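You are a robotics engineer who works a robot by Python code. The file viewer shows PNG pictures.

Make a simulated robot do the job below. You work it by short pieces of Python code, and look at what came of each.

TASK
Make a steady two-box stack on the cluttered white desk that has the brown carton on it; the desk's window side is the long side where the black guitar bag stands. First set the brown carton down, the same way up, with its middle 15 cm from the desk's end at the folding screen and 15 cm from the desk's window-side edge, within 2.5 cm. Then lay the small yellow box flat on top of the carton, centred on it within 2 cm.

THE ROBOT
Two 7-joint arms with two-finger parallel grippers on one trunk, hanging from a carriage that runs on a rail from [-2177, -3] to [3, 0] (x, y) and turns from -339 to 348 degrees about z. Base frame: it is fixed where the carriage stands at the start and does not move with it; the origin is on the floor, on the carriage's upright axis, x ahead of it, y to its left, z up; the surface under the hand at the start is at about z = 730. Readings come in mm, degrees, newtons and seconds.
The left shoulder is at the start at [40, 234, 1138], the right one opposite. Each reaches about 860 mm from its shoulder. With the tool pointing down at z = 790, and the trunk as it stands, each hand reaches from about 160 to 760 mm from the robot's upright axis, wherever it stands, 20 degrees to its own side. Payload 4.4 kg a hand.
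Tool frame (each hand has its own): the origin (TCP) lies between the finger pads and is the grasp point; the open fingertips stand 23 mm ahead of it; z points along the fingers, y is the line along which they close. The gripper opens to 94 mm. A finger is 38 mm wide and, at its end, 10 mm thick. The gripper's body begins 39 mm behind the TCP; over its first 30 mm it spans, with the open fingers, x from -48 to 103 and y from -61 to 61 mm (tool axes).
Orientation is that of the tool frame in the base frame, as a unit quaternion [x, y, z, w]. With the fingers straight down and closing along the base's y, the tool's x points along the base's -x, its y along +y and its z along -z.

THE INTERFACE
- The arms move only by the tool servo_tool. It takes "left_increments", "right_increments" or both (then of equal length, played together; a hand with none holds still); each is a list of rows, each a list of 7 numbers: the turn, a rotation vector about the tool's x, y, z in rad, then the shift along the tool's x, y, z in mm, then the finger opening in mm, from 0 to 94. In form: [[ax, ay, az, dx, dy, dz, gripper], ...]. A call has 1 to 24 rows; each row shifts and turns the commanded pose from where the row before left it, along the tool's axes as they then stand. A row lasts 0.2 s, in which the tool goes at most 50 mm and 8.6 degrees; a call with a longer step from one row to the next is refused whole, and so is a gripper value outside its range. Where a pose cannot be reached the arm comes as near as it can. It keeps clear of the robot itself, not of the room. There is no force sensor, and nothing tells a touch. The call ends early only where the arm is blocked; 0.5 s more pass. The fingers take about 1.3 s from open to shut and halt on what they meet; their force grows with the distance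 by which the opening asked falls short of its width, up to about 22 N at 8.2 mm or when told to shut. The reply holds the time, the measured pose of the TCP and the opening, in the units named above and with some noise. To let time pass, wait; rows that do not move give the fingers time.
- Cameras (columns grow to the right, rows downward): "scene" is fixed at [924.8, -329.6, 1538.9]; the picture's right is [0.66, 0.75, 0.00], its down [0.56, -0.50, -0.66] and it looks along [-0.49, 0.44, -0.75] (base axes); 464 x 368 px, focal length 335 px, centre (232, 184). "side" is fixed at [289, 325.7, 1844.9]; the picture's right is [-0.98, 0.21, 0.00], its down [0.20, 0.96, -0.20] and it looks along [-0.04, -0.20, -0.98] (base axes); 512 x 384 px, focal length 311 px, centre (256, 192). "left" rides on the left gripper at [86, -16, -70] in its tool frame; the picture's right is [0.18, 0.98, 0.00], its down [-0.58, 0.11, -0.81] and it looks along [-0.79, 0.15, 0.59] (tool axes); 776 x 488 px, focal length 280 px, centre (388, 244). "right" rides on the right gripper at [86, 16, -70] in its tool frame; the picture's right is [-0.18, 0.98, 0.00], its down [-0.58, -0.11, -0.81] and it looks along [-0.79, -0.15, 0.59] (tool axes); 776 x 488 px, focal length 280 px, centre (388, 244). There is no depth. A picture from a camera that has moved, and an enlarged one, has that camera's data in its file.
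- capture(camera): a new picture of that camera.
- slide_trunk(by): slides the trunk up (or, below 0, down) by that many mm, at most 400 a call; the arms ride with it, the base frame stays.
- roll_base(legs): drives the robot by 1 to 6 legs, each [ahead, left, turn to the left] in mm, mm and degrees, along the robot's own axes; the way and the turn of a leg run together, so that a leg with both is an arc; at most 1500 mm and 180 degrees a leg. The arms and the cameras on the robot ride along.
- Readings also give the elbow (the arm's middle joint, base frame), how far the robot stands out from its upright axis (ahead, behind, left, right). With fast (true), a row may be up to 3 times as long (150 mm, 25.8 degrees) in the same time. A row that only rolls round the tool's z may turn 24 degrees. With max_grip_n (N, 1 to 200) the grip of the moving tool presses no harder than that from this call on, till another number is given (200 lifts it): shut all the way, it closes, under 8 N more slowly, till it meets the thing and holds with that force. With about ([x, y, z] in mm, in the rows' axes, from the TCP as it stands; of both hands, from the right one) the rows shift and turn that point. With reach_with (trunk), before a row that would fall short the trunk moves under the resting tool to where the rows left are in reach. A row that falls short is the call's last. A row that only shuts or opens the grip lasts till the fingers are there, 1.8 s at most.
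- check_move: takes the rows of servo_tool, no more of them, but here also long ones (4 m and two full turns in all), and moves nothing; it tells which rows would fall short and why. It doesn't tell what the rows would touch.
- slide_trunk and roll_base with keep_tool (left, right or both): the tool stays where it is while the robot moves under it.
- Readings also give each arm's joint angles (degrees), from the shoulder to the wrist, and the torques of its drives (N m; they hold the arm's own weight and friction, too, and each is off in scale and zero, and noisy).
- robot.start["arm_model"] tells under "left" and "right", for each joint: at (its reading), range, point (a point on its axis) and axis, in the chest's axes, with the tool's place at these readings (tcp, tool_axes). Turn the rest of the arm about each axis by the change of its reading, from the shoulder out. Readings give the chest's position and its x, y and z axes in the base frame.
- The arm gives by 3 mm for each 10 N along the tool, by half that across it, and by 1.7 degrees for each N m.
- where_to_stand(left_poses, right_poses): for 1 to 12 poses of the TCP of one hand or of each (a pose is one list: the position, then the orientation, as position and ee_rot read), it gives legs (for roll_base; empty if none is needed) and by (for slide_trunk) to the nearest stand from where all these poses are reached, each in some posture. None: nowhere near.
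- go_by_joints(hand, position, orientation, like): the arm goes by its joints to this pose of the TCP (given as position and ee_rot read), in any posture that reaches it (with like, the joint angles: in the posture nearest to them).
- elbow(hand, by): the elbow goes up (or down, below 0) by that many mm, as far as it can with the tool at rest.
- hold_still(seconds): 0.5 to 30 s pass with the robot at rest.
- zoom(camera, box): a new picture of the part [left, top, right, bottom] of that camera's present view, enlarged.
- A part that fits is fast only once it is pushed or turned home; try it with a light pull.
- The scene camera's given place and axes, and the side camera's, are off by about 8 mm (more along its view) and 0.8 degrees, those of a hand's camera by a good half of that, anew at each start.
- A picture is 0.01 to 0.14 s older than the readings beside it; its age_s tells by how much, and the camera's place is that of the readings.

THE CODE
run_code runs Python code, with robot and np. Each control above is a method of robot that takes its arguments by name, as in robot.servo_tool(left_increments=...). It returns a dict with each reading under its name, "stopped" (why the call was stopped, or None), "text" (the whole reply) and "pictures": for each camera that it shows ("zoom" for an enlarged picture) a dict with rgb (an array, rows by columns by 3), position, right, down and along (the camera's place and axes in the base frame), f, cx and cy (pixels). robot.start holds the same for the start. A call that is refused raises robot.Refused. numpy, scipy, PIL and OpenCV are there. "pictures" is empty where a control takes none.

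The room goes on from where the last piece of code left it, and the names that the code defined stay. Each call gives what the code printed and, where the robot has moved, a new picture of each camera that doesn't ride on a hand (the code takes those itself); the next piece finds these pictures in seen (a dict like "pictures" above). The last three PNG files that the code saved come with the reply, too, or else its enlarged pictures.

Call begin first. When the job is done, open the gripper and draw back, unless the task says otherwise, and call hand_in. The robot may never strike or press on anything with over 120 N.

Request:
begin()

```text
The code runs in /workdir/runs/start0.
time: 0.0
left_position: [413.4, 348.2, 1030.6]
left_ee_rot: [0.001, 1.0, 0.0, 0.0]
left_opening: 93.9
left_joint angles: [55.8, 63.5, -37.8, 122.4, 88.3, -115.2, 51.8]
left_joint torques: [13.48, 6.34, 6.36, 1.71, 0.25, -0.06, -0.1]
left_elbow: [205.3, 562.3, 1055.3]
right_position: [518.0, -98.0, 1038.8]
right_ee_rot: [-0.001, 1.0, 0.001, 0.0]
right_opening: 94.1
right_joint angles: [75.9, 24.6, -60.2, 99.7, 80.2, -115.2, 69.5]
right_joint torques: [23.98, -0.66, 6.75, 1.02, 0.15, -0.18, 0.5]
right_elbow: [386.2, -361.9, 1065.5]
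trunk travel left (down, up): [-275.0, 495.0]
robot x, y, heading: [0.8, -4.8, -0.0]
stands out: [567.0, 94.0, 643.0, 443.0]
chest position: [0.1, -1.1, 1136.7]
chest axes: [[1.0, 0.0, 0.0], [0.0, 1.0, 0.0], [0.0, 0.0, 1.0]]
at 0 s; pictures: scene, side
```

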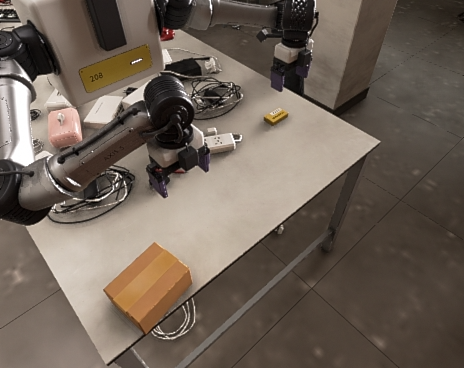

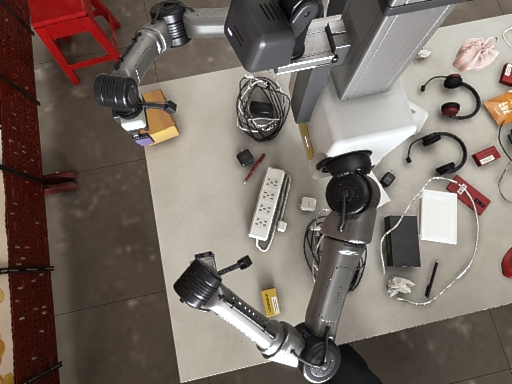

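```python
from PIL import Image
import json
def save(p,name,s=1):
    im=Image.fromarray(p['rgb'].astype(np.uint8))
    if s!=1: im=im.resize((int(im.width*s),int(im.height*s)),Image.LANCZOS)
    im.save(name)
print(robot.start.keys())
print(robot.start['arm_model'])
L=robot.capture(camera='left'); R=robot.capture(camera='right')
print(L['text'])
save(L['pictures']['left'],'l.png',1.5); save(R['pictures']['right'],'r.png',1.5)
save(robot.start['pictures']['side'],'s.png',2.5)
```

```text
dict_keys(['stopped', 'text', 'time', 'left_position', 'left_ee_rot', 'left_opening', 'left_joint angles', 'left_joint torques', 'left_elbow', 'right_position', 'right_ee_rot', 'right_opening', 'right_joint angles', 'right_joint torques', 'right_elbow', 'trunk travel left (down, up)', 'robot x, y, heading', 'stands out', 'chest position', 'chest axes', 'pictures', 'arm_model'])
{'left': {'at': [55.76, 63.5, -37.82, 122.42, 88.26, -115.17, 51.76], 'range': [[-66.0, 170.0], [-23.0, 147.0], [-147.0, 147.0], [2.0, 144.0], [-164.0, 164.0], [-115.0, 115.0], [-172.0, 172.0]], 'point': [[40.0, 161.4, 0.0], [40.0, 234.4, 0.0], [81.4, 334.9, -28.2], [206.2, 560.9, -83.3], [289.4, 505.9, -39.8], [413.4, 348.6, 54.3], [413.4, 348.6, -0.7]], 'axis': [[0.0, -1.0, 0.0], [0.5627, 0.0, 0.8266], [-0.3689, -0.8949, 0.2511], [0.2393, -0.3525, -0.9047], [-0.5604, 0.7108, -0.4251], [-0.7853, -0.6191, 0.0001], [0.0001, 0.0, 1.0]], 'slides': [False, False, False, False, False, False, False], 'tcp': [413.4, 348.6, -107.7], 'tool_axes': [[-1.0, -0.0001, 0.0001], [-0.0001, 1.0, 0.0], [-0.0001, 0.0, -1.0]]}, 'right': {'at': [75.85, 24.61, -60.21, 99.68, 80.25, -115.17, 69.48], 'range': [[-66.0, 170.0], [-23.0, 147.0], [-147.0, 147.0], [2.0, 144.0], [-164.0, 164.0], [-115.0, 115.0], [-172.0, 172.0]], 'point': [[40.0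, -161.4, 0.0], [40.0, -234.3, 0.0], [139.0, -281.1, -24.9], [384.9, -365.7, -70.9], [447.6, -286.0, -31.4], [517.7, -98.4, 62.7], [517.7, -98.4, 7.7]], 'axis': [[0.0, -1.0, 0.0], [-0.2445, 0.0, -0.9697], [0.8815, -0.4165, -0.2222], [0.0115, -0.4516, 0.8921], [0.317, 0.8478, 0.4251], [0.9366, -0.3504, 0.0004], [0.0003, -0.0003, -1.0]], 'slides': [False, False, False, False, False, False, False], 'tcp': [517.8, -98.4, -99.3], 'tool_axes': [[-1.0, -0.0002, -0.0003], [-0.0002, 1.0, -0.0003], [0.0003, -0.0003, -1.0]]}}
taken
at 0 s; pictures: l.png, r.png, s.png
```

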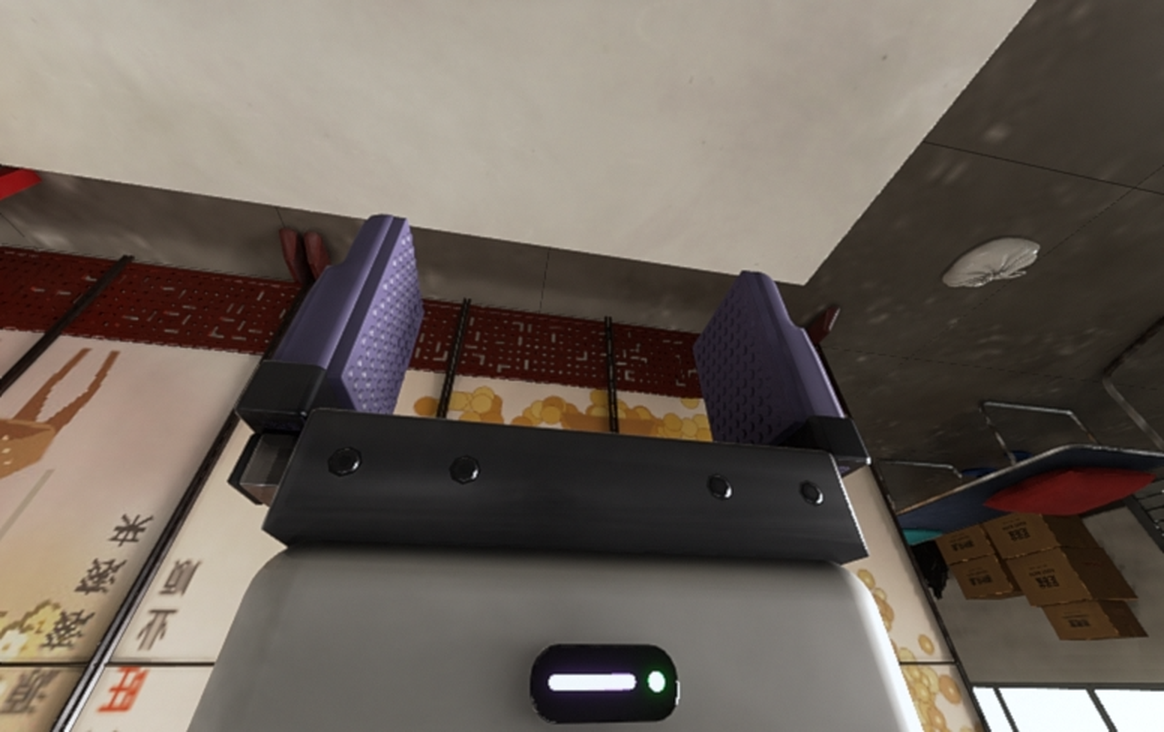

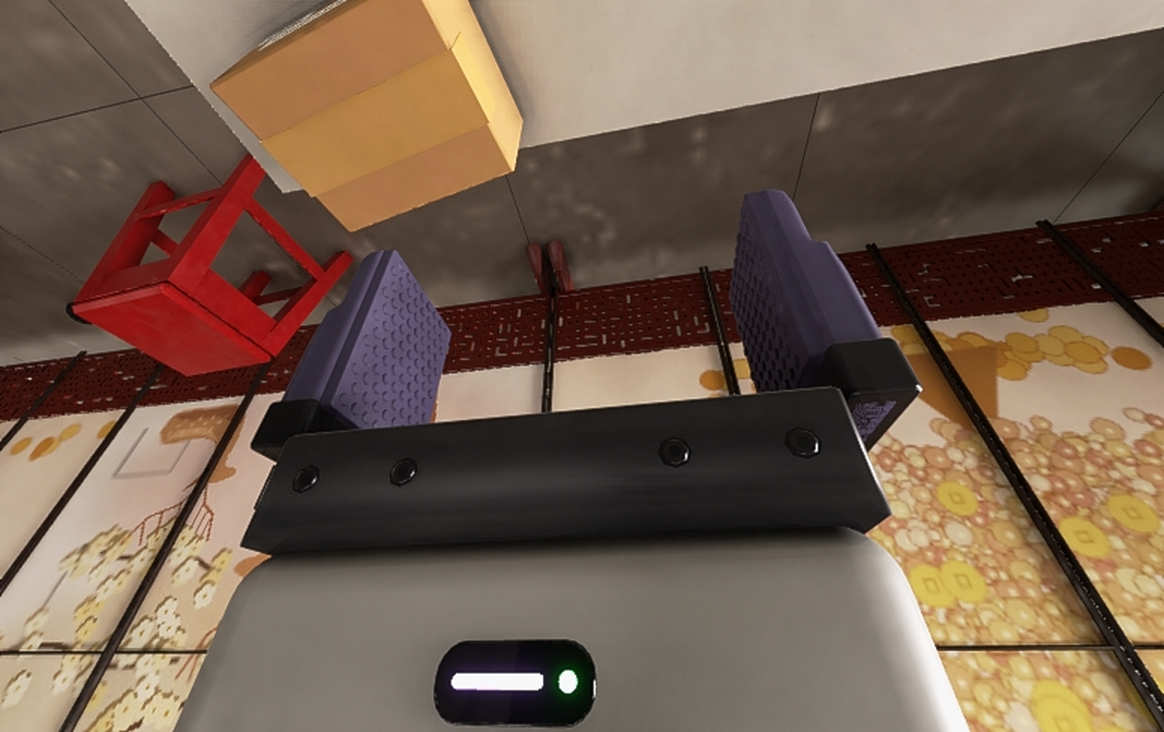

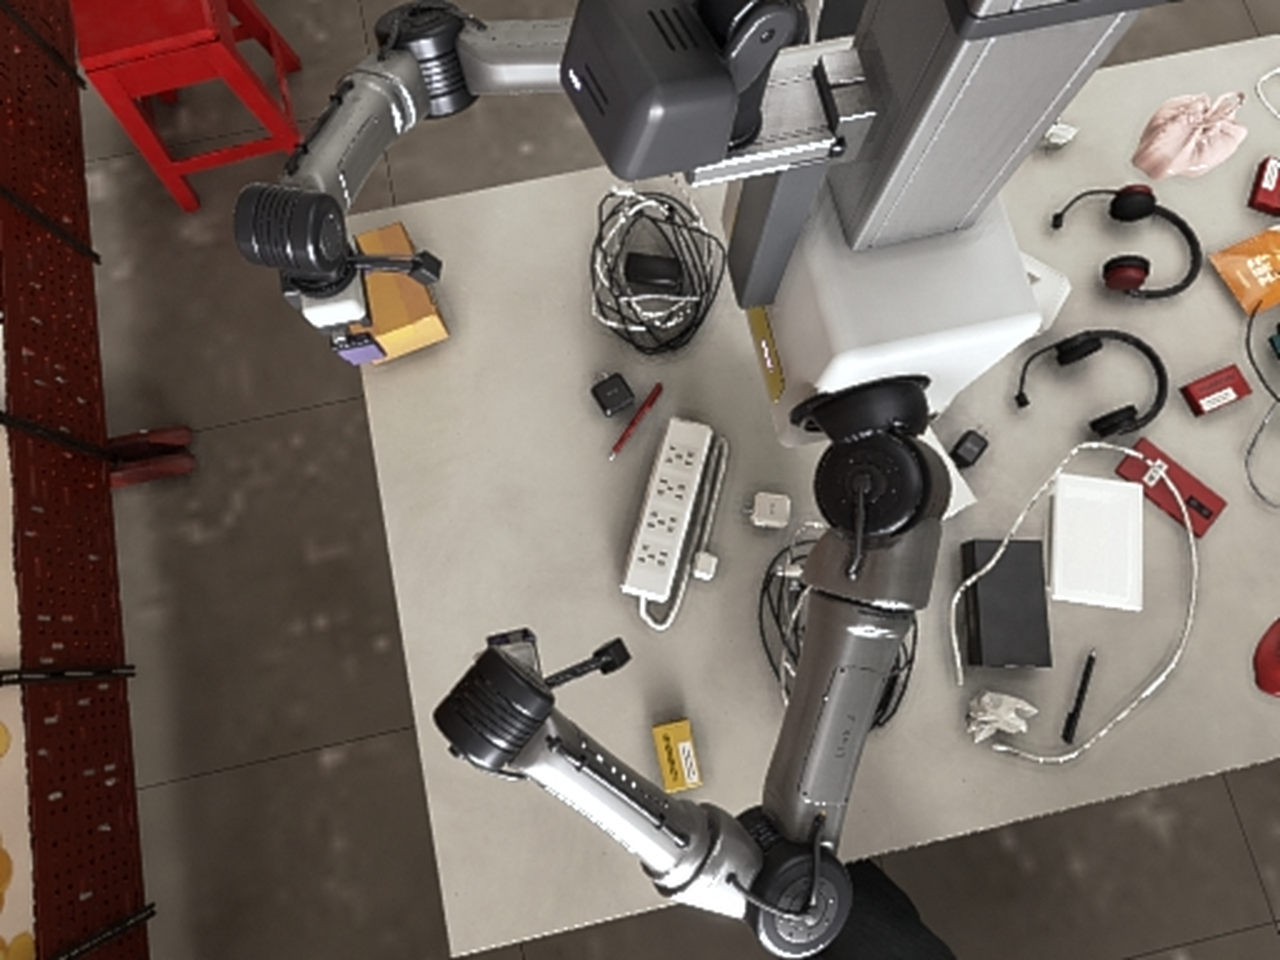

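```python
from scipy.spatial.transform import Rotation as Rot
def ray(p,u,v):
    d=np.array(p['along'])+np.array(p['right'])*(u-p['cx'])/p['f']+np.array(p['down'])*(v-p['cy'])/p['f']
    return np.array(p['position'],float),d/np.linalg.norm(d)
def onz(p,u,v,z):
    o,d=ray(p,u,v); return o+d*(z-o[2])/d[2]
def proj(p,X):
    d=np.array(X,float)-np.array(p['position'])
    a=d@np.array(p['along'])
    return np.array([p['cx']+p['f']*(d@np.array(p['right']))/a,p['cy']+p['f']*(d@np.array(p['down']))/a])
def tri(rays):
    A=np.zeros((3,3));b=np.zeros(3)
    for o,d in rays:
        M=np.eye(3)-np.outer(d,d);A+=M;b+=M@o
    X=np.linalg.solve(A,b)
    return X,[round(float(np.linalg.norm(np.cross(X-o,d))),1) for o,d in rays]
z1=robot.zoom(camera='scene',box=[90,225,210,345])['pictures']['zoom']
z2=robot.zoom(camera='scene',box=[245,90,305,140])['pictures']['zoom']
z3=robot.zoom(camera='side',box=[240,264,420,384])['pictures']['zoom']
for z in (z1,z2,z3): print({k:(v if k!='rgb' else v.shape) for k,v in z.items()})
save(z1,'a.png');save(z2,'b.png');save(z3,'c.png')
S0=robot.start['pictures']['scene'];D0=robot.start['pictures']['side']
print(onz(S0,381,142,730),onz(S0,108,364,730),onz(D0,181,382,730))
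print(onz(D0,271,302,745),onz(S0,276,115,745))
```

```text
{'position': array([ 924.8, -329.6, 1538.9]), 'right': array([0.6631, 0.7485, 0.    ]), 'down': array([ 0.5644, -0.5001, -0.6568]), 'along': array([-0.4916,  0.4355, -0.7541]), 'f': 1027.7, 'cx': 483.5, 'cy': -125.7, 'age_s': 0.099, 'rgb': (368, 464, 3)}
{'position': array([ 924.8, -329.6, 1538.9]), 'right': array([0.6631, 0.7485, 0.    ]), 'down': array([ 0.5644, -0.5001, -0.6568]), 'along': array([-0.4916,  0.4355, -0.7541]), 'f': 2466.6, 'cx': -84.5, 'cy': 691.8, 'age_s': 0.099, 'rgb': (368, 464, 3)}
{'position': array([ 289. ,  325.7, 1844.9]), 'right': array([-0.9781,  0.208 ,  0.    ]), 'down': array([ 0.2038,  0.9582, -0.201 ]), 'along': array([-0.0418, -0.1966, -0.9796]), 'f': 885.0, 'cx': 45.5, 'cy': -162.1, 'age_s': 0.106, 'rgb': (384, 512, 3)}
[602.70342235 671.01499729 730.        ] [ 607.78582775 -410.06182414  730.        ] [611.09176708 668.01352974 730.        ]
[271.30851352 485.06612214 745.        ] [256.76249718 487.25889427 745.        ]
at 0 s; pictures: a.png, b.png, c.png
```

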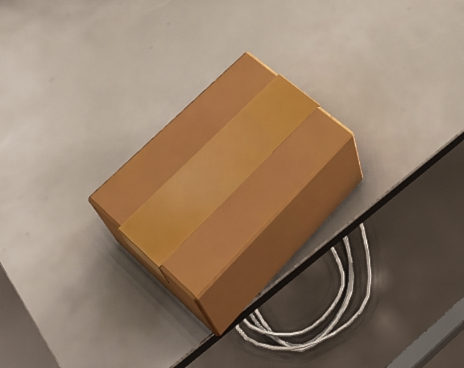

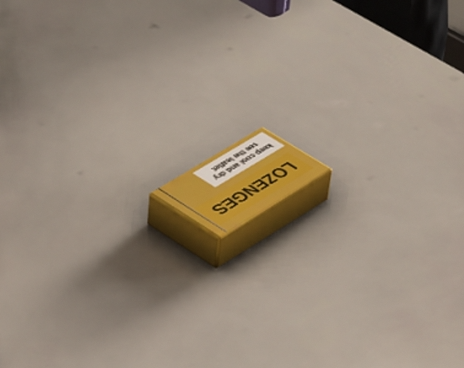

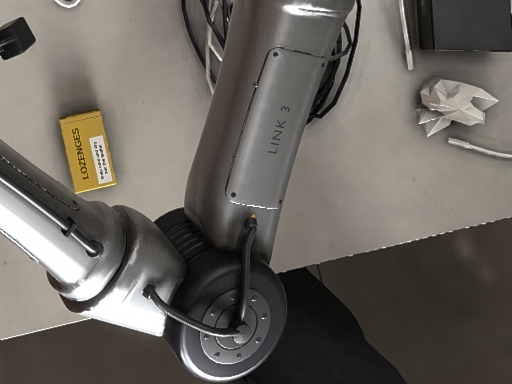

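```python
def hfit(p,top,bot,z0=730):
    B=onz(p,*bot,z0)
    o,d=ray(p,*top)
    # closest to vertical line
    X,e=tri([(o,d),(B,np.array([0,0,1.]))]); return B,X,e
print(hfit(z1,(353,134),(362,178)));print(hfit(z1,(198,299),(218,337)))
for h in (790,800,810):
    P=[onz(z1,*c,h) for c in [(247,52),(353,134),(198,299),(89,198)]]
    print(h,np.round(P),[round(np.linalg.norm(P[i]-P[i-1])) for i in range(4)])
print(hfit(z2,(219,238),(217,267)),hfit(z2,(149,194),(148,223)))
P=[onz(z2,*c,748) for c in [(149,194),(264,127),(331,170),(219,238)]]
print(np.round(P),[round(np.linalg.norm(P[i]-P[i-1])) for i in range(4)])
P=[onz(z3,*c,748) for c in [(59,118),(102,111),(117,184),(74,193)]]
print(np.round(P),[round(np.linalg.norm(P[i]-P[i-1])) for i in range(4)])
Rp=R['pictures']['right'];Lp=L['pictures']['left']
# carton top corners in right cam
for a,b in [((353,134),(516/1.5,170/1.5)),((198,299),(350/1.5,232/1.5)),((89,198),(211/1.5,86/1.5))]:
    print(tri([ray(z1,*a),ray(Rp,*b)]))
print(onz(Lp,806/1.5,285/1.5,730),onz(Lp,0,165/1.5,730),onz(Lp,1034/1.5,0,730))
print(onz(Rp,283/1.5,193/1.5,730),onz(Rp,1163/1.5,30/1.5,730),onz(Rp,520/1.5,147/1.5,730))
```

```text
(array([ 580.82597081, -159.64475516,  730.        ]), array([ 580.83350316, -159.62951376,  808.32870366]), [0.0, 0.0])
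(array([ 609.81227724, -316.52407581,  730.        ]), array([ 609.85457354, -315.62822128,  809.2095561 ]), [0.9, 0.9])
790 [[ 453. -177.  790.]
 [ 572. -155.  790.]
 [ 602. -314.  790.]
 [ 482. -337.  790.]] [162, 121, 162, 122]
800 [[ 459. -179.  800.]
 [ 577. -158.  800.]
 [ 606. -315.  800.]
 [ 488. -337.  800.]] [160, 120, 160, 120]
810 [[ 466. -181.  810.]
 [ 582. -160.  810.]
 [ 610. -315.  810.]
 [ 494. -337.  810.]] [158, 118, 157, 119]
(array([284.03970285, 444.13381482, 730.        ]), array([283.77105119, 443.91101863, 748.56666857]), [0.3, 0.3]) (array([235.32312621, 443.09190457, 730.        ]), array([235.02263417, 442.82335362, 748.61097095]), [0.4, 0.4])
[[234. 443. 748.]
 [234. 530. 748.]
 [283. 528. 748.]
 [283. 444. 748.]] [49, 86, 49, 84]
[[297. 441. 748.]
 [245. 444. 748.]
 [246. 528. 748.]
 [298. 527. 748.]] [86, 52, 84, 51]
(array([ 582.35066448, -160.67624883,  811.80714525]), [0.3, 0.3])
(array([ 609.78706159, -315.10504684,  809.72227988]), [0.5, 0.5])
(array([ 494.553618  , -335.89933823,  809.60854144]), [1.2, 1.2])
[614.70622625 655.52998519 730.        ] [ 618.17477815 -146.06226168  730.        ] [351.42325705 650.22884117 730.        ]
[ 604.49824387 -413.89557288  730.        ] [608.57623931 315.07562618 730.        ] [ 604.05586969 -172.22215849  730.        ]
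at 0 s; pictures: none, as the robot has not moved
```

```python
from scipy.spatial.transform import Slerp
st=dict(robot.start)
def upd(r):
    global st
    for k,v in r.items():
        if k not in('pictures','text'): st[k]=v
    if r.get('stopped'): print('STOPPED:',r['stopped'])
    return r
def pose(h): return np.array(st[h+'_position'],float),Rot.from_quat(st[h+'_ee_rot'])
def show():
    for h in('left','right'):
        p,r=pose(h);m=r.as_matrix()
        print(h,np.round(p,1),'x',np.round(m[:,0],3),'z',np.round(m[:,2],3),'open',st[h+'_opening'],'q',st[h+'_joint angles'],'el',st[h+'_elbow'],'tq',st[h+'_joint torques'])
    print('base',st['robot x, y, heading'],'chest',st['chest position'],'out',st['stands out'],'t',st['time'])
DOWN=Rot.from_quat([0,1,0,0])
def down(yaw,tilt=0):
    # yaw: turn about base z ; tilt: about tool y
    return Rot.from_euler('z',yaw,degrees=True)*DOWN*Rot.from_euler('y',tilt,degrees=True)
def rows(p0,r0,p1,r1,g,n):
    out=[];dr=(r0.inv()*r1).as_rotvec()/n
    r=r0
    for i in range(n):
        d=r.inv().apply((p1-p0)/n)
        out.append([*map(float,dr),*map(float,d),float(g)])
        r=r*Rot.from_rotvec(dr)
    return out
grip={'left':94,'right':94}
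def plan(left=None,right=None,step=25,astep=6,n=None):
    T={h:t for h,t in(('left',left),('right',right)) if t is not None}
    N=1;Q={}
    for h,t in T.items():
        p0,r0=pose(h);p1=p0 if t[0] is None else np.array(t[0],float);r1=r0 if t[1] is None else t[1]
        Q[h]=(p0,r0,p1,r1)
        N=max(N,int(np.ceil(np.linalg.norm(p1-p0)/step)),int(np.ceil(np.degrees((r0.inv()*r1).magnitude())/astep)))
    if n: N=n
    return {h+'_increments':rows(*Q[h],grip[h],N) for h in T}
def play(P,**kw):
    N=len(list(P.values())[0])
    for i in range(0,N,24):
        r=upd(robot.servo_tool(**{k:v[i:i+24] for k,v in P.items()},**kw))
        if r['stopped']: print(r['text']);break
    return r
def move(left=None,right=None,step=25,astep=6,n=None,**kw):
    return play(plan(left,right,step,astep,n),**kw)
def check(left=None,right=None,n=12):
    r=robot.check_move(**plan(left,right,n=n));print(r['text']);return r
def cap(c,name=None,s=1.5):
    r=robot.capture(camera=c);p=r['pictures'][c]
    if name: save(p,name,s)
    return p
print('pillar',onz(S0,335,114,0),onz(S0,368,95,0),onz(S0,300,95,0))
print('screen',onz(D0,45,180,0),onz(D0,77,180,0),onz(D0,55,370,0))
check(left=([400,400,1040],down(95)))
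r=move(left=([400,400,1040],down(95)));print(r['text']);show()
L1=cap('left','l.png')
```

```text
pillar [ -87.20203767 1591.30719212    0.        ] [ -63.81313308 1985.68525662    0.        ] [-421.04597279 1582.44474912    0.        ]
screen [ 1.45405938e+03 -3.85484472e+02 -2.27373675e-13] [ 1.26307044e+03 -3.44869301e+02  2.27373675e-13] [1.48019392e+03 6.91879198e+02 2.27373675e-13]
every row is in reach
time: 3.6
left_position: [401.0, 400.7, 1039.3]
left_ee_rot: [0.739, -0.674, -0.001, 0.001]
left_opening: 93.9
left_joint angles: [63.5, 75.7, -49.1, 120.8, 92.5, -106.3, 138.4]
left_joint torques: [12.23, 5.85, 7.64, 1.35, 0.24, -0.13, -0.09]
left_elbow: [154.2, 588.7, 1111.0]
right_position: [517.9, -97.9, 1038.8]
right_ee_rot: [-0.001, 1.0, 0.001, 0.0]
right_opening: 94.1
right_joint angles: [75.4, 24.7, -60.4, 99.8, 79.9, -114.8, 69.4]
right_joint torques: [24.04, -0.44, 6.29, 1.55, 0.23, -0.26, 0.56]
right_elbow: [382.2, -367.8, 1071.2]
left joints allow a turn about the tool's z of: [310.0, -30.0]
trunk travel left (down, up): [-275.0, 495.0]
robot x, y, heading: [0.8, -4.8, -0.0]
stands out: [567.0, 94.0, 669.0, 444.0]
chest position: [-0.9, 0.4, 1142.6]
chest axes: [[1.0, 0.0, 0.0], [0.0, 1.0, 0.0001], [0.0, -0.0001, 1.0]]
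left [ 401.   400.7 1039.3] x [ 0.092 -0.996 -0.   ] z [-0.003 -0.    -1.   ] open 93.9 q [63.5, 75.7, -49.1, 120.8, 92.5, -106.3, 138.4] el [154.2, 588.7, 1111.0] tq [12.23, 5.85, 7.64, 1.35, 0.24, -0.13, -0.09]
right [ 517.9  -97.9 1038.8] x [-1.    -0.002 -0.   ] z [-0.     0.002 -1.   ] open 94.1 q [75.4, 24.7, -60.4, 99.8, 79.9, -114.8, 69.4] el [382.2, -367.8, 1071.2] tq [24.04, -0.44, 6.29, 1.55, 0.23, -0.26, 0.56]
base [0.8, -4.8, -0.0] chest [-0.9, 0.4, 1142.6] out [567.0, 94.0, 669.0, 444.0] t 3.6
at 4 s; pictures: scene, side, l.png
```

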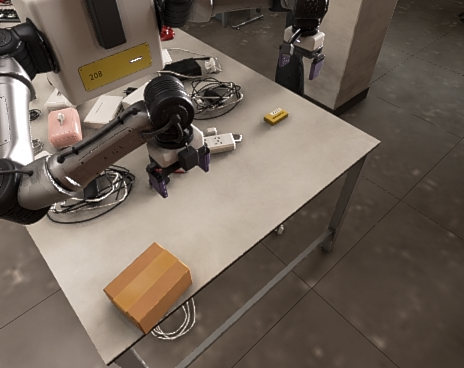

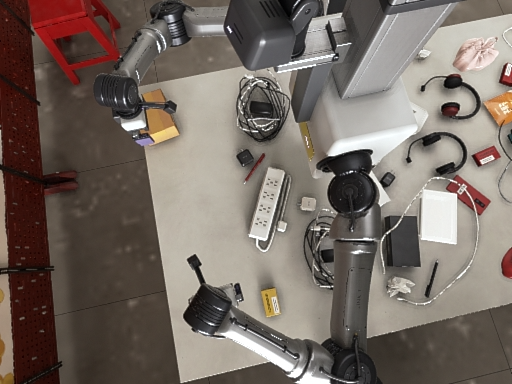

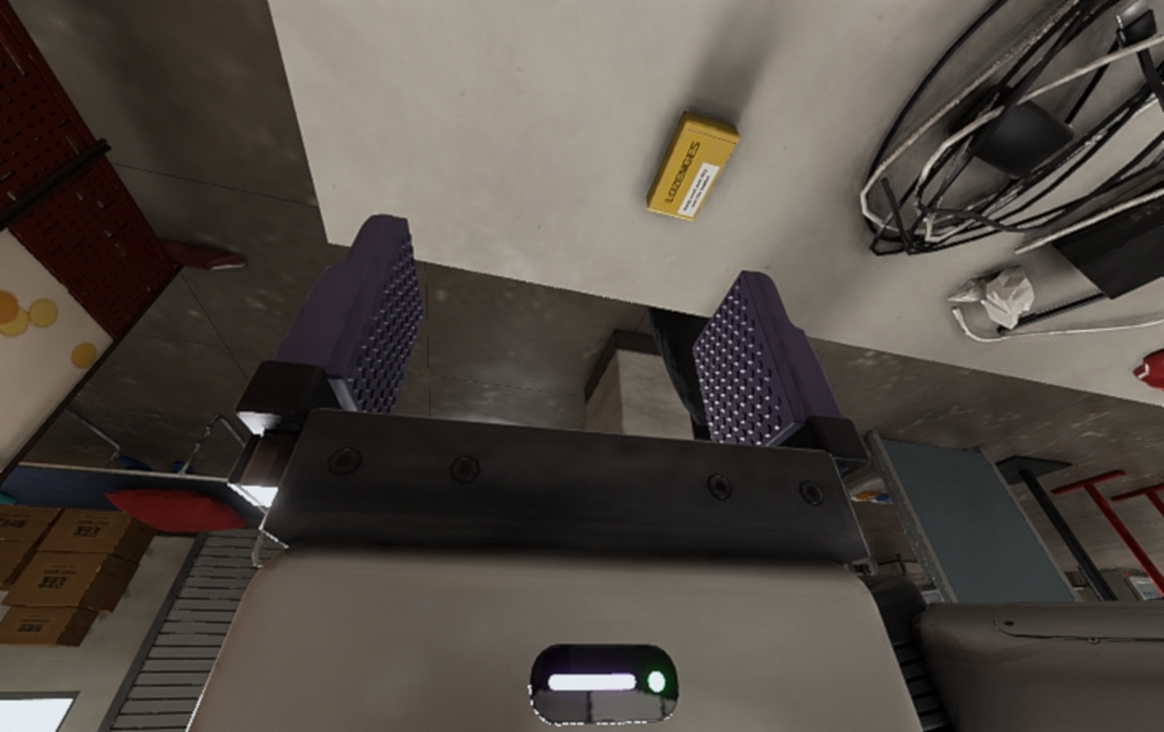

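```python
tgt=([400,400,1060],down(95,-40))
print(tgt[1].as_matrix())
check(left=tgt)
zz=robot.zoom(camera='scene',box=[240,0,360,110])['pictures']['zoom'];save(zz,'a.png',1.5)
```

```text
[[ 6.67651724e-02 -9.96194698e-01 -5.60226316e-02]
 [-7.63129413e-01 -8.71557427e-02  6.40341609e-01]
 [-6.42787610e-01 -5.55111512e-17 -7.66044443e-01]]
every row is in reach
at 4 s; pictures: scene, side, a.png
```

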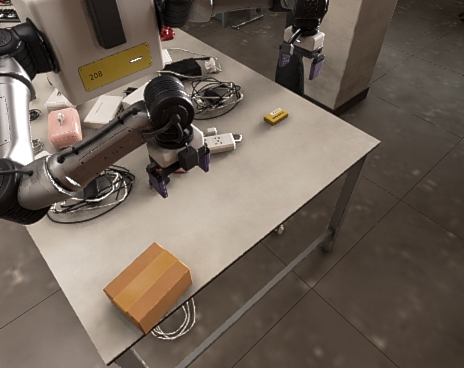

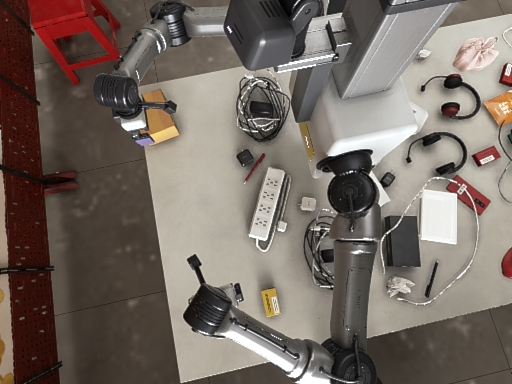

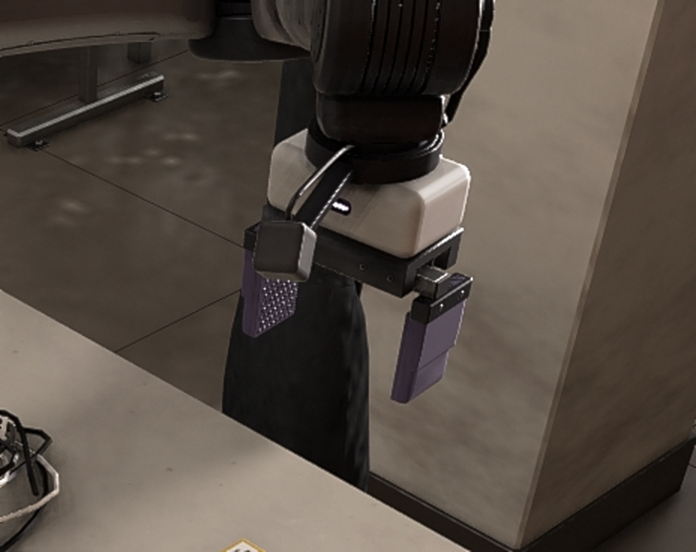

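```python
r=move(left=tgt);show()
L2=cap('left','l.png')
for z in (0,300,600,900): print(z,onz(S0,290,80,z).round(),onz(L1,700/1.5,350/1.5,z).round(),onz(D0,355,370,z).round())
```

```text
left [ 399.2  399.  1060.6] x [ 0.066 -0.764 -0.642] z [-0.05   0.64  -0.766] open 93.9 q [122.9, 62.6, -121.8, 126.4, 81.9, -115.5, 151.0] el [211.7, 554.8, 1234.8] tq [13.79, -6.72, 6.39, 0.23, -0.08, -0.6, -0.05]
right [ 518.3  -97.9 1038.8] x [-1.    -0.002 -0.   ] z [-0.     0.002 -1.   ] open 94.1 q [75.2, 24.7, -60.3, 99.8, 79.7, -114.9, 69.3] el [382.2, -367.8, 1071.2] tq [23.75, 0.05, 6.3, 1.48, 0.3, -0.36, 0.48]
base [0.8, -4.8, -0.0] chest [-0.0, -0.2, 1142.7] out [568.0, 94.0, 632.0, 443.0] t 5.5
0 [-619. 1685.    0.] [-441. 1521.    0.] [-110. 1030.    0.]
300 [-318. 1292.  300.] [-207. 1195.  300.] [-45. 915. 300.]
600 [-17. 899. 600.] [ 27. 869. 600.] [ 20. 801. 600.]
900 [284. 507. 900.] [261. 543. 900.] [ 85. 686. 900.]
at 5 s; pictures: scene, side, l.png
```

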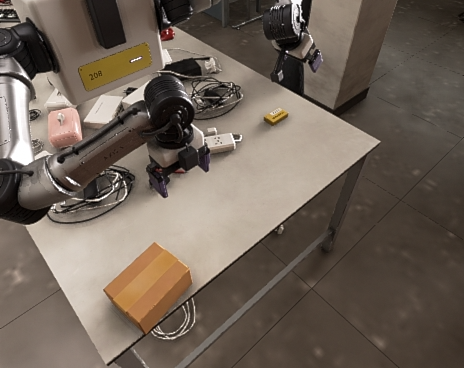

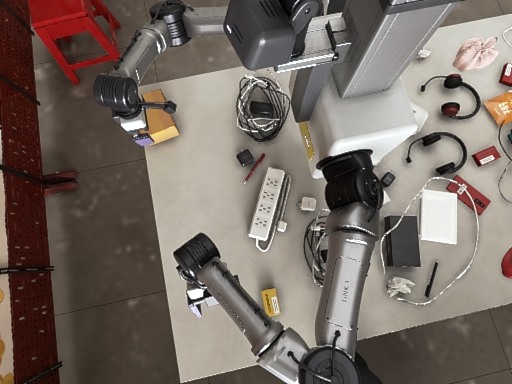

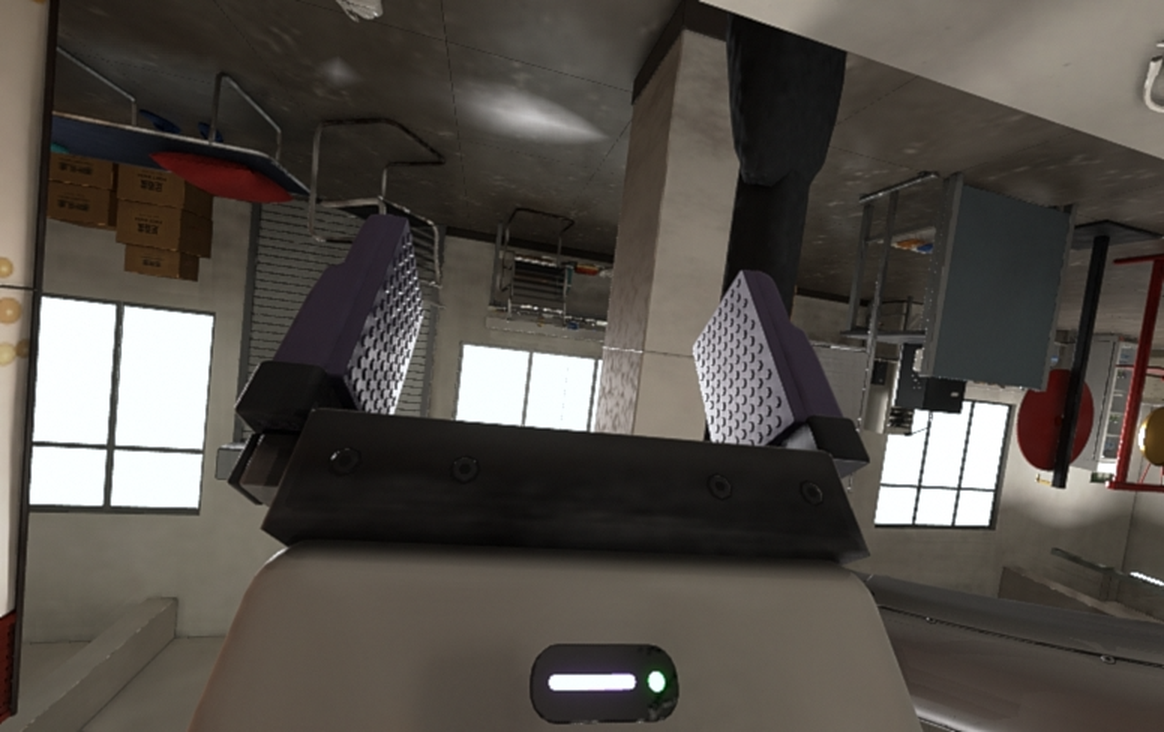

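```python
print(tri([ray(S0,163,68),ray(D0,780/2.5,442/2.5)]))
za=robot.zoom(camera='scene',box=[20,0,220,160])['pictures']['zoom'];save(za,'a.png',2)
AM=robot.start['arm_model']
def fk(h,q):
    m=AM[h];Rr=np.eye(3);t=np.zeros(3);pts=[]
    for i in range(7):
        a=np.array(m['axis'][i]);a/=np.linalg.norm(a);p=np.array(m['point'][i])
        pts.append(Rr@p+t)
        Ri=Rot.from_rotvec(a*np.radians(q[i]-m['at'][i])).as_matrix()
        t=t+Rr@(p-Ri@p);Rr=Rr@Ri
    return Rr@np.array(m['tcp'])+t,Rr@np.array(m['tool_axes']).T,pts
print(fk('left',st['left_joint angles'])[0]+st['chest position'],st['left_position'])
from scipy.optimize import least_squares
def ik(h,p,r,heading=0,cz=1137,q0=None):
    Rh=Rot.from_euler('z',heading,degrees=True)
    pc=Rh.inv().apply(np.array(p)-[0,0,cz]);Rc=(Rh.inv()*r).as_matrix()
    rg=np.array(AM[h]['range']);mid=rg.mean(1);half=(rg[:,1]-rg[:,0])/2
    def f(q):
        P,M,_=fk(h,q)
        return np.r_[P-pc,200*Rot.from_matrix(M.T@Rc).as_rotvec(),1.0*((q-mid)/half)**3]
    q0=np.clip(AM[h]['at'] if q0 is None else q0,rg[:,0]+1,rg[:,1]-1)
    s=least_squares(f,q0,bounds=(rg[:,0],rg[:,1]))
    e=f(s.x);el=Rh.apply(fk(h,s.x)[2][3])+[0,0,cz]
    return s.x.round(0),round(float(np.linalg.norm(e[:6])),1),el.round(0)
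def hands(C,psi,tilt,half,roll=0):
    # C: mid point of contacts ; psi facing direction; half: half distance between finger corners
    Rz=Rot.from_euler('z',psi,degrees=True);u=Rz.apply([0,1,0])
    Rr=Rot.from_rotvec(-u*np.radians(roll))
    out={}
    for h,s in(('left',1),('right',-1)):
        r=Rr*down(psi+90*s,tilt)
        out[h]=(np.array(C)+s*u*half-r.apply([19,0,23]),r)
    return out
for tilt in (30,45):
  for roll in (0,20):
    print('tilt',tilt,'roll',roll)
    for C,psi,H in(([538,-248,778],10,0),([538,-248,778],10,-10),([458,510,778],48,48),([458,510,778],58,48)):
        hs=hands(C,psi,tilt,79,roll)
        for h in hs: print(' ',C,psi,H,h,*ik(h,*hs[h],H))
print(hands([538,-248,778],10,45,79,20)['left'][1].as_matrix())
```

```text
(array([ 85.61372244, 140.52300185, 997.69776959]), [6.5, 6.5])
[ 398.54842986  399.23671336 1059.93507616] [399.2, 399.0, 1060.6]
tilt 30 roll 0
  [538, -248, 778] 10 0 left [ 42.  -3. -53.  76.  44. -77. 154.] 0.0 [303. 188. 873.]
  [538, -248, 778] 10 0 right [ 56.  51. -68.  72. 103. -76.  92.] 0.0 [ 261. -507. 1003.]
  [538, -248, 778] 10 -10 left [ 33.   1. -38.  87.  36. -85. 153.] 0.0 [299. 174. 836.]
  [538, -248, 778] 10 -10 right [ 63.  35. -73.  60. 101. -79.  87.] 0.0 [ 254. -476.  998.]
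  [458, 510, 778] 48 48 left [ 65.  13. -65.  40.  89. -72. 107.] 0.0 [ 39. 478. 989.]
  [458, 510, 778] 48 48 right [ 65.  13. -65.  40.  89. -72. 107.] 0.0 [470.  89. 989.]
  [458, 510, 778] 58 48 left [ 60.  19. -64.  55.  83. -67. 125.] 0.0 [ -3. 490. 969.]
  [458, 510, 778] 58 48 right [ 70.  -0. -55.  10.  83. -78.  82.] 6.5 [ 421.  157. 1026.]
tilt 30 roll 20
  [538, -248, 778] 10 0 left [ 32.  -6. -48.  85.  19. -75. 147.] 0.0 [253. 171. 834.]
  [538, -248, 778] 10 0 right [ 39.  54. -48.  83.  93. -63.  86.] 0.0 [ 207. -525.  967.]
  [538, -248, 778] 10 -10 left [ 25.  -2. -36.  94.  13. -80. 145.] 0.0 [251. 159. 809.]
  [538, -248, 778] 10 -10 right [ 51.  41. -58.  73.  93. -66.  82.] 0.0 [ 201. -501.  960.]
  [458, 510, 778] 48 48 left [ 54.  20. -55.  61.  70. -59. 111.] 0.0 [-21. 480. 940.]
  [458, 510, 778] 48 48 right [ 54.  20. -55.  61.  70. -59. 111.] 0.0 [479.  30. 940.]
  [458, 510, 778] 58 48 left [ 44.  16. -39.  71.  49. -66. 122.] 0.0 [-31. 444. 890.]
  [458, 510, 778] 58 48 right [ 60.  16. -60.  48.  82. -61.  92.] 0.0 [476.  64. 966.]
tilt 45 roll 0
  [538, -248, 778] 10 0 left [ 36.  -1. -48.  79.  50. -65. 146.] 0.0 [277. 206. 847.]
  [538, -248, 778] 10 0 right [ 50.  47. -57.  62. 112. -82.  81.] 0.0 [ 260. -491.  973.]
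  [538, -248, 778] 10 -10 left [ 27.   3. -33.  89.  43. -72. 146.] 0.0 [270. 191. 815.]
  [538, -248, 778] 10 -10 right [ 59.  31. -64.  47. 110. -87.  76.] 0.0 [ 260. -454.  976.]
  [458, 510, 778] 48 48 left [ 60.  11. -52.  33.  95. -73.  94.] 0.0 [ 39. 466. 969.]
  [458, 510, 778] 48 48 right [ 60.  11. -52.  33.  95. -73.  94.] 0.0 [459.  88. 969.]
  [458, 510, 778] 58 48 left [ 54.  19. -53.  54.  90. -63. 113.] 0.0 [-18. 478. 937.]
  [458, 510, 778] 58 48 right [ 68.   2. -52.  10.  95. -78.  76.] 17.9 [ 432.  142. 1011.]
tilt 45 roll 20
  [538, -248, 778] 10 0 left [ 29.  -2. -45.  86.  30. -60. 139.] 0.0 [239. 196. 821.]
  [538, -248, 778] 10 0 right [ 36.  48. -38.  71. 105. -73.  71.] 0.0 [ 215. -499.  936.]
  [538, -248, 778] 10 -10 left [ 21.   1. -33.  94.  26. -65. 137.] 0.0 [236. 186. 797.]
  [538, -248, 778] 10 -10 right [ 49.  35. -50.  60. 104. -76.  67.] 0.0 [ 214. -475.  940.]
  [458, 510, 778] 48 48 left [ 52.  18. -49.  53.  87. -58.  91.] 0.0 [-18. 470. 928.]
  [458, 510, 778] 48 48 right [ 52.  18. -49.  53.  87. -58.  91.] 0.0 [469.  32. 928.]
  [458, 510, 778] 58 48 left [ 45.  21. -45.  67.  73. -53. 109.] 0.0 [-51. 461. 899.]
  [458, 510, 778] 58 48 right [ 59.  10. -46.  31.  92. -68.  71.] 0.0 [454.  90. 963.]
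[[-0.11538279 -0.92541658  0.3609584 ]
 [-0.73836014 -0.16317591 -0.65436834]
 [ 0.66446302 -0.34202014 -0.66446302]]
at 5 s; pictures: a.png
```

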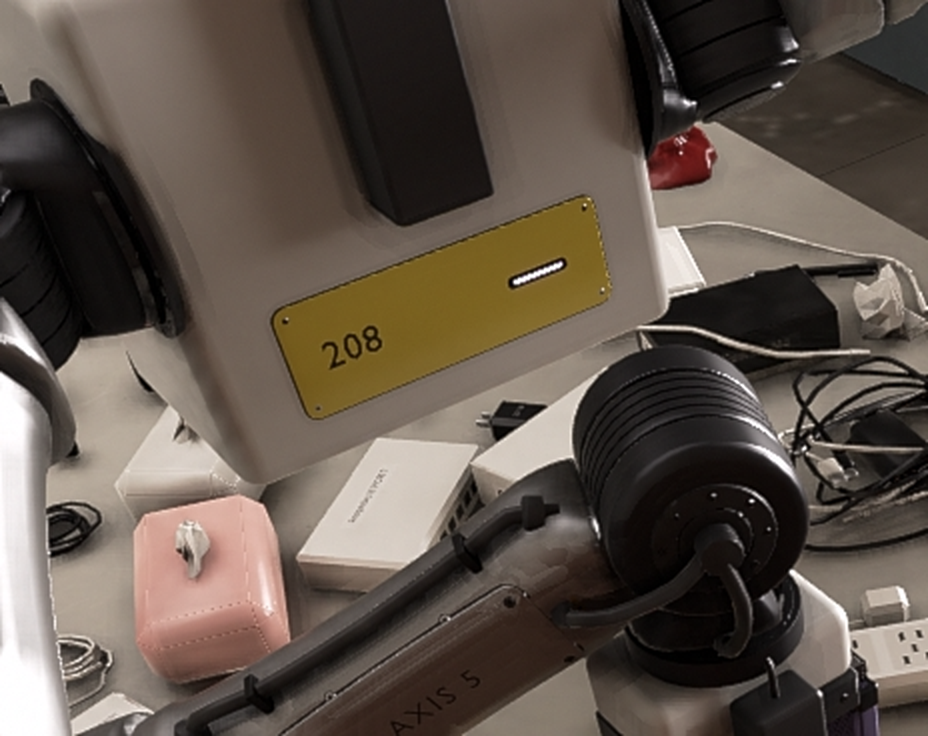

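```python
for tilt,roll,cz in ((35,0,1137),(35,0,1080),(35,12,1137),(35,12,1090)):
    print('tilt',tilt,'roll',roll,cz)
    for C,psi,H in(([538,-248,778],10,0),([538,-248,778],10,-6),([490,-100,800],10,0),([480,100,800],20,15),([458,510,778],25,32),([458,510,778],35,39)):
        hs=hands(C,psi,tilt,79,roll)
        for h in hs: print(' ',C,psi,H,h,*ik(h,*hs[h],H,cz))
```

```text
tilt 35 roll 0 1137
  [538, -248, 778] 10 0 left [ 40.  -3. -50.  77.  45. -74. 152.] 0.0 [293. 194. 862.]
  [538, -248, 778] 10 0 right [ 54.  50. -65.  69. 106. -77.  88.] 0.0 [ 260. -503.  993.]
  [538, -248, 778] 10 -6 left [ 34.   0. -41.  84.  40. -78. 151.] 0.0 [290. 185. 840.]
  [538, -248, 778] 10 -6 right [ 59.  41. -69.  62. 105. -80.  86.] 0.0 [ 256. -486.  990.]
  [490, -100, 800] 10 0 left [ 28.  15. -39. 105.  50. -85. 150.] 0.0 [234. 309. 824.]
  [490, -100, 800] 10 0 right [ 54.  48. -69.  93.  98. -67. 114.] 0.0 [ 267. -493.  986.]
  [480, 100, 800] 20 15 left [ 35.  30. -47. 105.  66. -77. 145.] 0.0 [137. 453. 874.]
  [480, 100, 800] 20 15 right [ 52.  42. -68.  98.  88. -64. 130.] 0.0 [ 392. -375.  962.]
  [458, 510, 778] 25 32 left [ 65.  23. -58.  26.  96. -85.  77.] 0.0 [ 123.  497. 1001.]
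  [458, 510, 778] 25 32 right [ 62.  -0. -70.  45.  83. -58. 130.] 0.0 [428.  27. 973.]
  [458, 510, 778] 35 39 left [ 64.  19. -59.  32.  94. -79.  88.] 0.0 [ 82. 491. 992.]
  [458, 510, 778] 35 39 right [ 63.   6. -66.  43.  88. -64. 118.] 0.0 [449.  49. 975.]
tilt 35 roll 0 1080
  [538, -248, 778] 10 0 left [ 44.  -2. -50.  83.  48. -79. 157.] 0.0 [313. 198. 824.]
  [538, -248, 778] 10 0 right [ 60.  54. -68.  75. 109. -79.  93.] 0.0 [ 258. -519.  968.]
  [538, -248, 778] 10 -6 left [ 38.   1. -42.  89.  43. -84. 157.] 0.0 [312. 187. 801.]
  [538, -248, 778] 10 -6 right [ 65.  44. -72.  68. 109. -81.  91.] 0.0 [ 254. -504.  966.]
  [490, -100, 800] 10 0 left [ 35.  17. -42. 109.  55. -88. 158.] 0.0 [269. 324. 796.]
  [490, -100, 800] 10 0 right [ 62.  51. -72.  98. 102. -69. 118.] 0.0 [ 273. -505.  964.]
  [480, 100, 800] 20 15 left [ 44.  34. -52. 109.  72. -76. 153.] 0.0 [159. 480. 859.]
  [480, 100, 800] 20 15 right [ 61.  45. -73. 103.  94. -64. 134.] 0.0 [ 409. -384.  949.]
  [458, 510, 778] 25 32 left [ 68.  30. -65.  39. 103. -85.  86.] 0.0 [ 95. 526. 967.]
  [458, 510, 778] 25 32 right [ 66.   3. -70.  53.  84. -62. 137.] 0.0 [448.  16. 939.]
  [458, 510, 778] 35 39 left [ 68.  24. -65.  43. 100. -80.  96.] 0.0 [ 59. 516. 958.]
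  [458, 510, 778] 35 39 right [ 67.  10. -68.  51.  89. -66. 125.] 0.0 [470.  36. 943.]
tilt 35 roll 12 1137
  [538, -248, 778] 10 0 left [ 34.  -4. -47.  83.  31. -72. 147.] 0.0 [265. 184. 840.]
  [538, -248, 778] 10 0 right [ 45.  52. -53.  76. 101. -70.  84.] 0.0 [ 228. -515.  972.]
  [538, -248, 778] 10 -6 left [ 29.  -2. -40.  89.  27. -76. 146.] 0.0 [263. 176. 823.]
  [538, -248, 778] 10 -6 right [ 52.  44. -59.  69. 100. -72.  82.] 0.0 [ 225. -500.  970.]
  [490, -100, 800] 10 0 left [ 22.  11. -35. 109.  36. -85. 142.] 0.0 [200. 286. 801.]
  [490, -100, 800] 10 0 right [ 46.  50. -61.  99.  89. -61. 112.] 0.0 [ 239. -503.  965.]
  [480, 100, 800] 20 15 left [ 25.  24. -36. 110.  51. -79. 137.] 0.0 [106. 414. 831.]
  [480, 100, 800] 20 15 right [ 39.  40. -52. 104.  73. -66. 127.] 0.0 [ 354. -379.  914.]
  [458, 510, 778] 25 32 left [ 58.  31. -54.  45.  95. -74.  78.] 0.0 [ 68. 519. 974.]
  [458, 510, 778] 25 32 right [ 55.   2. -61.  56.  62. -56. 133.] 0.0 [419.   4. 937.]
  [458, 510, 778] 35 39 left [ 58.  25. -55.  48.  90. -69.  90.] 0.0 [ 33. 506. 965.]
  [458, 510, 778] 35 39 right [ 57.  10. -61.  55.  73. -57. 121.] 0.0 [452.  18. 948.]
tilt 35 roll 12 1090
  [538, -248, 778] 10 0 left [ 37.  -4. -47.  87.  32. -78. 151.] 0.0 [282. 186. 807.]
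  [538, -248, 778] 10 0 right [ 50.  56. -56.  80. 104. -71.  88.] 0.0 [ 229. -529.  952.]
  [538, -248, 778] 10 -6 left [ 33.  -1. -40.  93.  29. -82. 150.] 0.0 [282. 176. 788.]
  [538, -248, 778] 10 -6 right [ 56.  47. -62.  74. 103. -73.  86.] 0.0 [ 225. -515.  949.]
  [490, -100, 800] 10 0 left [ 27.  12. -37. 113.  40. -89. 148.] 0.0 [231. 296. 772.]
  [490, -100, 800] 10 0 right [ 52.  52. -64. 103.  92. -62. 115.] 0.0 [ 247. -514.  949.]
  [480, 100, 800] 20 15 left [ 31.  27. -38. 114.  55. -82. 144.] 0.0 [128. 437. 809.]
  [480, 100, 800] 20 15 right [ 46.  43. -57. 108.  77. -66. 132.] 0.0 [ 375. -389.  902.]
  [458, 510, 778] 25 32 left [ 61.  35. -58.  52.  98. -75.  84.] 0.0 [ 54. 537. 949.]
  [458, 510, 778] 25 32 right [ 57.   3. -58.  61.  61. -62. 137.] 0.0 [430.   1. 901.]
  [458, 510, 778] 35 39 left [ 61.  29. -59.  55.  93. -70.  95.] 0.0 [ 22. 523. 941.]
  [458, 510, 778] 35 39 right [ 60.  12. -61.  61.  73. -61. 126.] 0.0 [466.  13. 917.]
at 5 s; pictures: none, as the robot has not moved
```

```python
print('L1 corner',onz(L1,328/1.5,243/1.5,730),onz(L1,268/1.5,0,730),onz(L1,1163/1.5,402/1.5,730),onz(L1,540/1.5,286/1.5,730))
print(tri([ray(L1,328/1.5,243/1.5),ray(Lp,806/1.5,285/1.5),ray(S0,381,142),ray(D0,181,382)]))
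tgt=([470,500,960],down(50,10))
check(left=tgt)
r=move(left=tgt);show()
L3=cap('left','l.png')
```

```text
L1 corner [608.74848955 667.84346983 730.        ] [608.91164064 456.26834846 730.        ] [-718.30802208  642.9237841   730.        ] [375.22972884 667.6343668  730.        ]
(array([607.98650105, 659.93519537, 736.91318518]), [3.0, 9.1, 2.5, 5.7])
every row is in reach
left [469.7 501.5 959.9] x [-0.634 -0.752  0.18 ] z [-0.113 -0.14  -0.984] open 93.9 q [110.8, 73.3, -120.1, 91.9, 105.1, -83.8, 65.1] el [167.9, 583.6, 1173.1] tq [14.46, -7.58, 8.29, 1.28, 0.35, -0.24, -0.02]
right [ 518.2  -98.  1038.9] x [-1.    -0.002 -0.   ] z [-0.     0.002 -1.   ] open 94.1 q [75.4, 24.6, -60.2, 99.8, 79.8, -115.0, 69.4] el [383.9, -365.7, 1069.0] tq [23.8, -1.39, 6.73, 0.84, 0.23, -0.25, 0.48]
base [0.8, -4.8, -0.0] chest [0.9, -0.4, 1141.5] out [568.0, 94.0, 654.0, 443.0] t 8.3
at 8 s; pictures: scene, side, l.png
```

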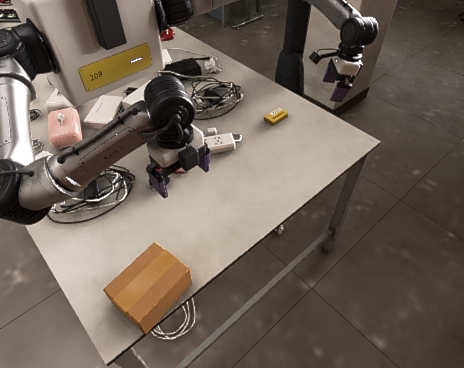

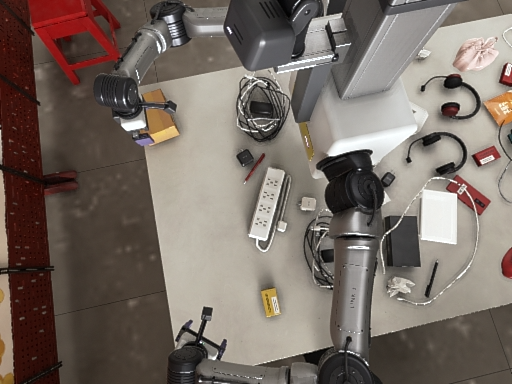

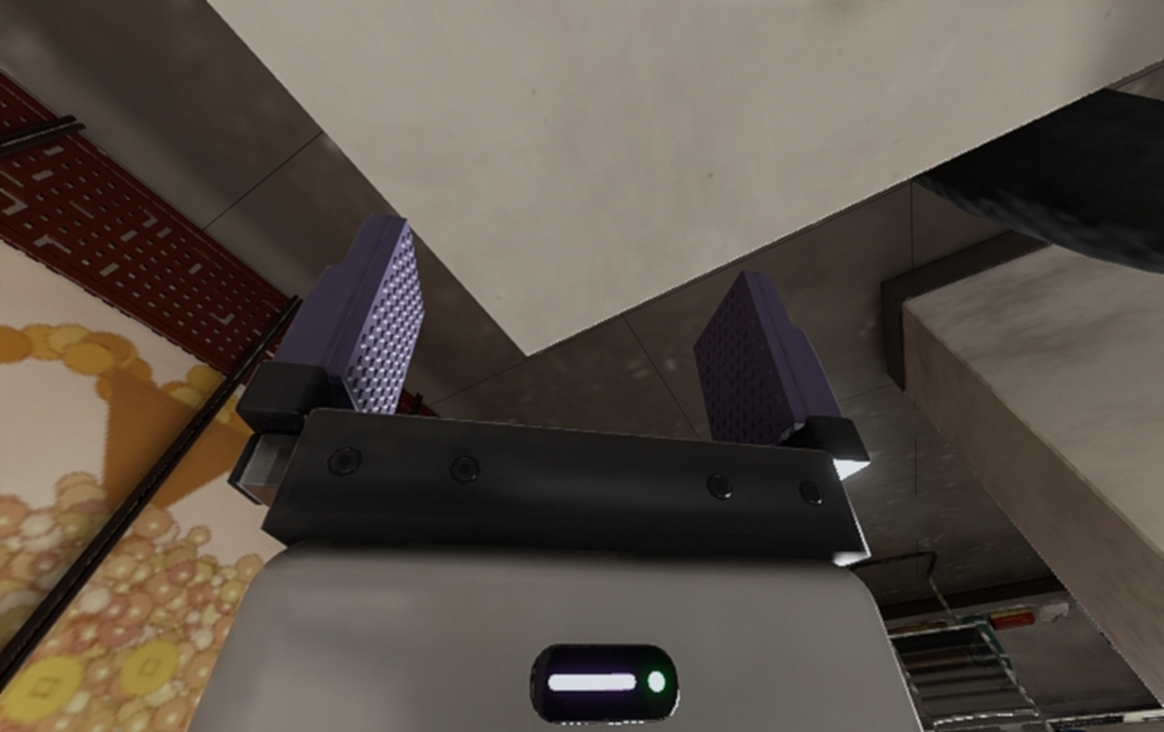

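```python
print('L3',onz(L3,528/1.5,356/1.5,730),onz(L3,207/1.5,0,730),onz(L3,1163/1.5,58/1.5,730))
TILT=35;ROLL=8
hs=hands([538,-248,900],10.3,TILT,79+35,ROLL)
print(hs['right'][0],hs['left'][0])
grip['left']=grip['right']=66
check(right=hs['right'])
r=move(right=hs['right']);show()
check(left=hs['left'],n=20)
R1=cap('right','r.png')
```

```text
L3 [612.90605097 661.27279076 730.        ] [612.54790173 349.85284611 730.        ] [127.28082925 658.02488386 730.        ]
[ 562.43754    -388.65328291  907.86524843] [ 511.38730943 -107.74200894  907.86524843]
every row is in reach
left [467.8 501.4 961. ] x [-0.632 -0.755  0.174] z [-0.111 -0.133 -0.985] open 93.9 q [110.8, 73.3, -120.2, 92.1, 104.9, -83.7, 65.4] el [169.1, 585.0, 1176.8] tq [14.0, -6.88, 7.75, 0.85, 0.42, -0.2, -0.05]
right [ 561.5 -389.8  908.7] x [-0.221  0.793  0.567] z [ 0.009  0.583 -0.812] open 65.8 q [56.5, 57.2, -53.9, 77.5, 106.0, -83.5, 90.4] el [238.3, -536.0, 1031.4] tq [20.7, 6.66, 6.77, 2.64, 0.63, -0.1, 0.55]
base [0.8, -4.8, -0.0] chest [0.2, -0.5, 1142.2] out [614.0, 94.0, 654.0, 612.0] t 11.7
every row is in reach
at 12 s; pictures: scene, side, r.png
```

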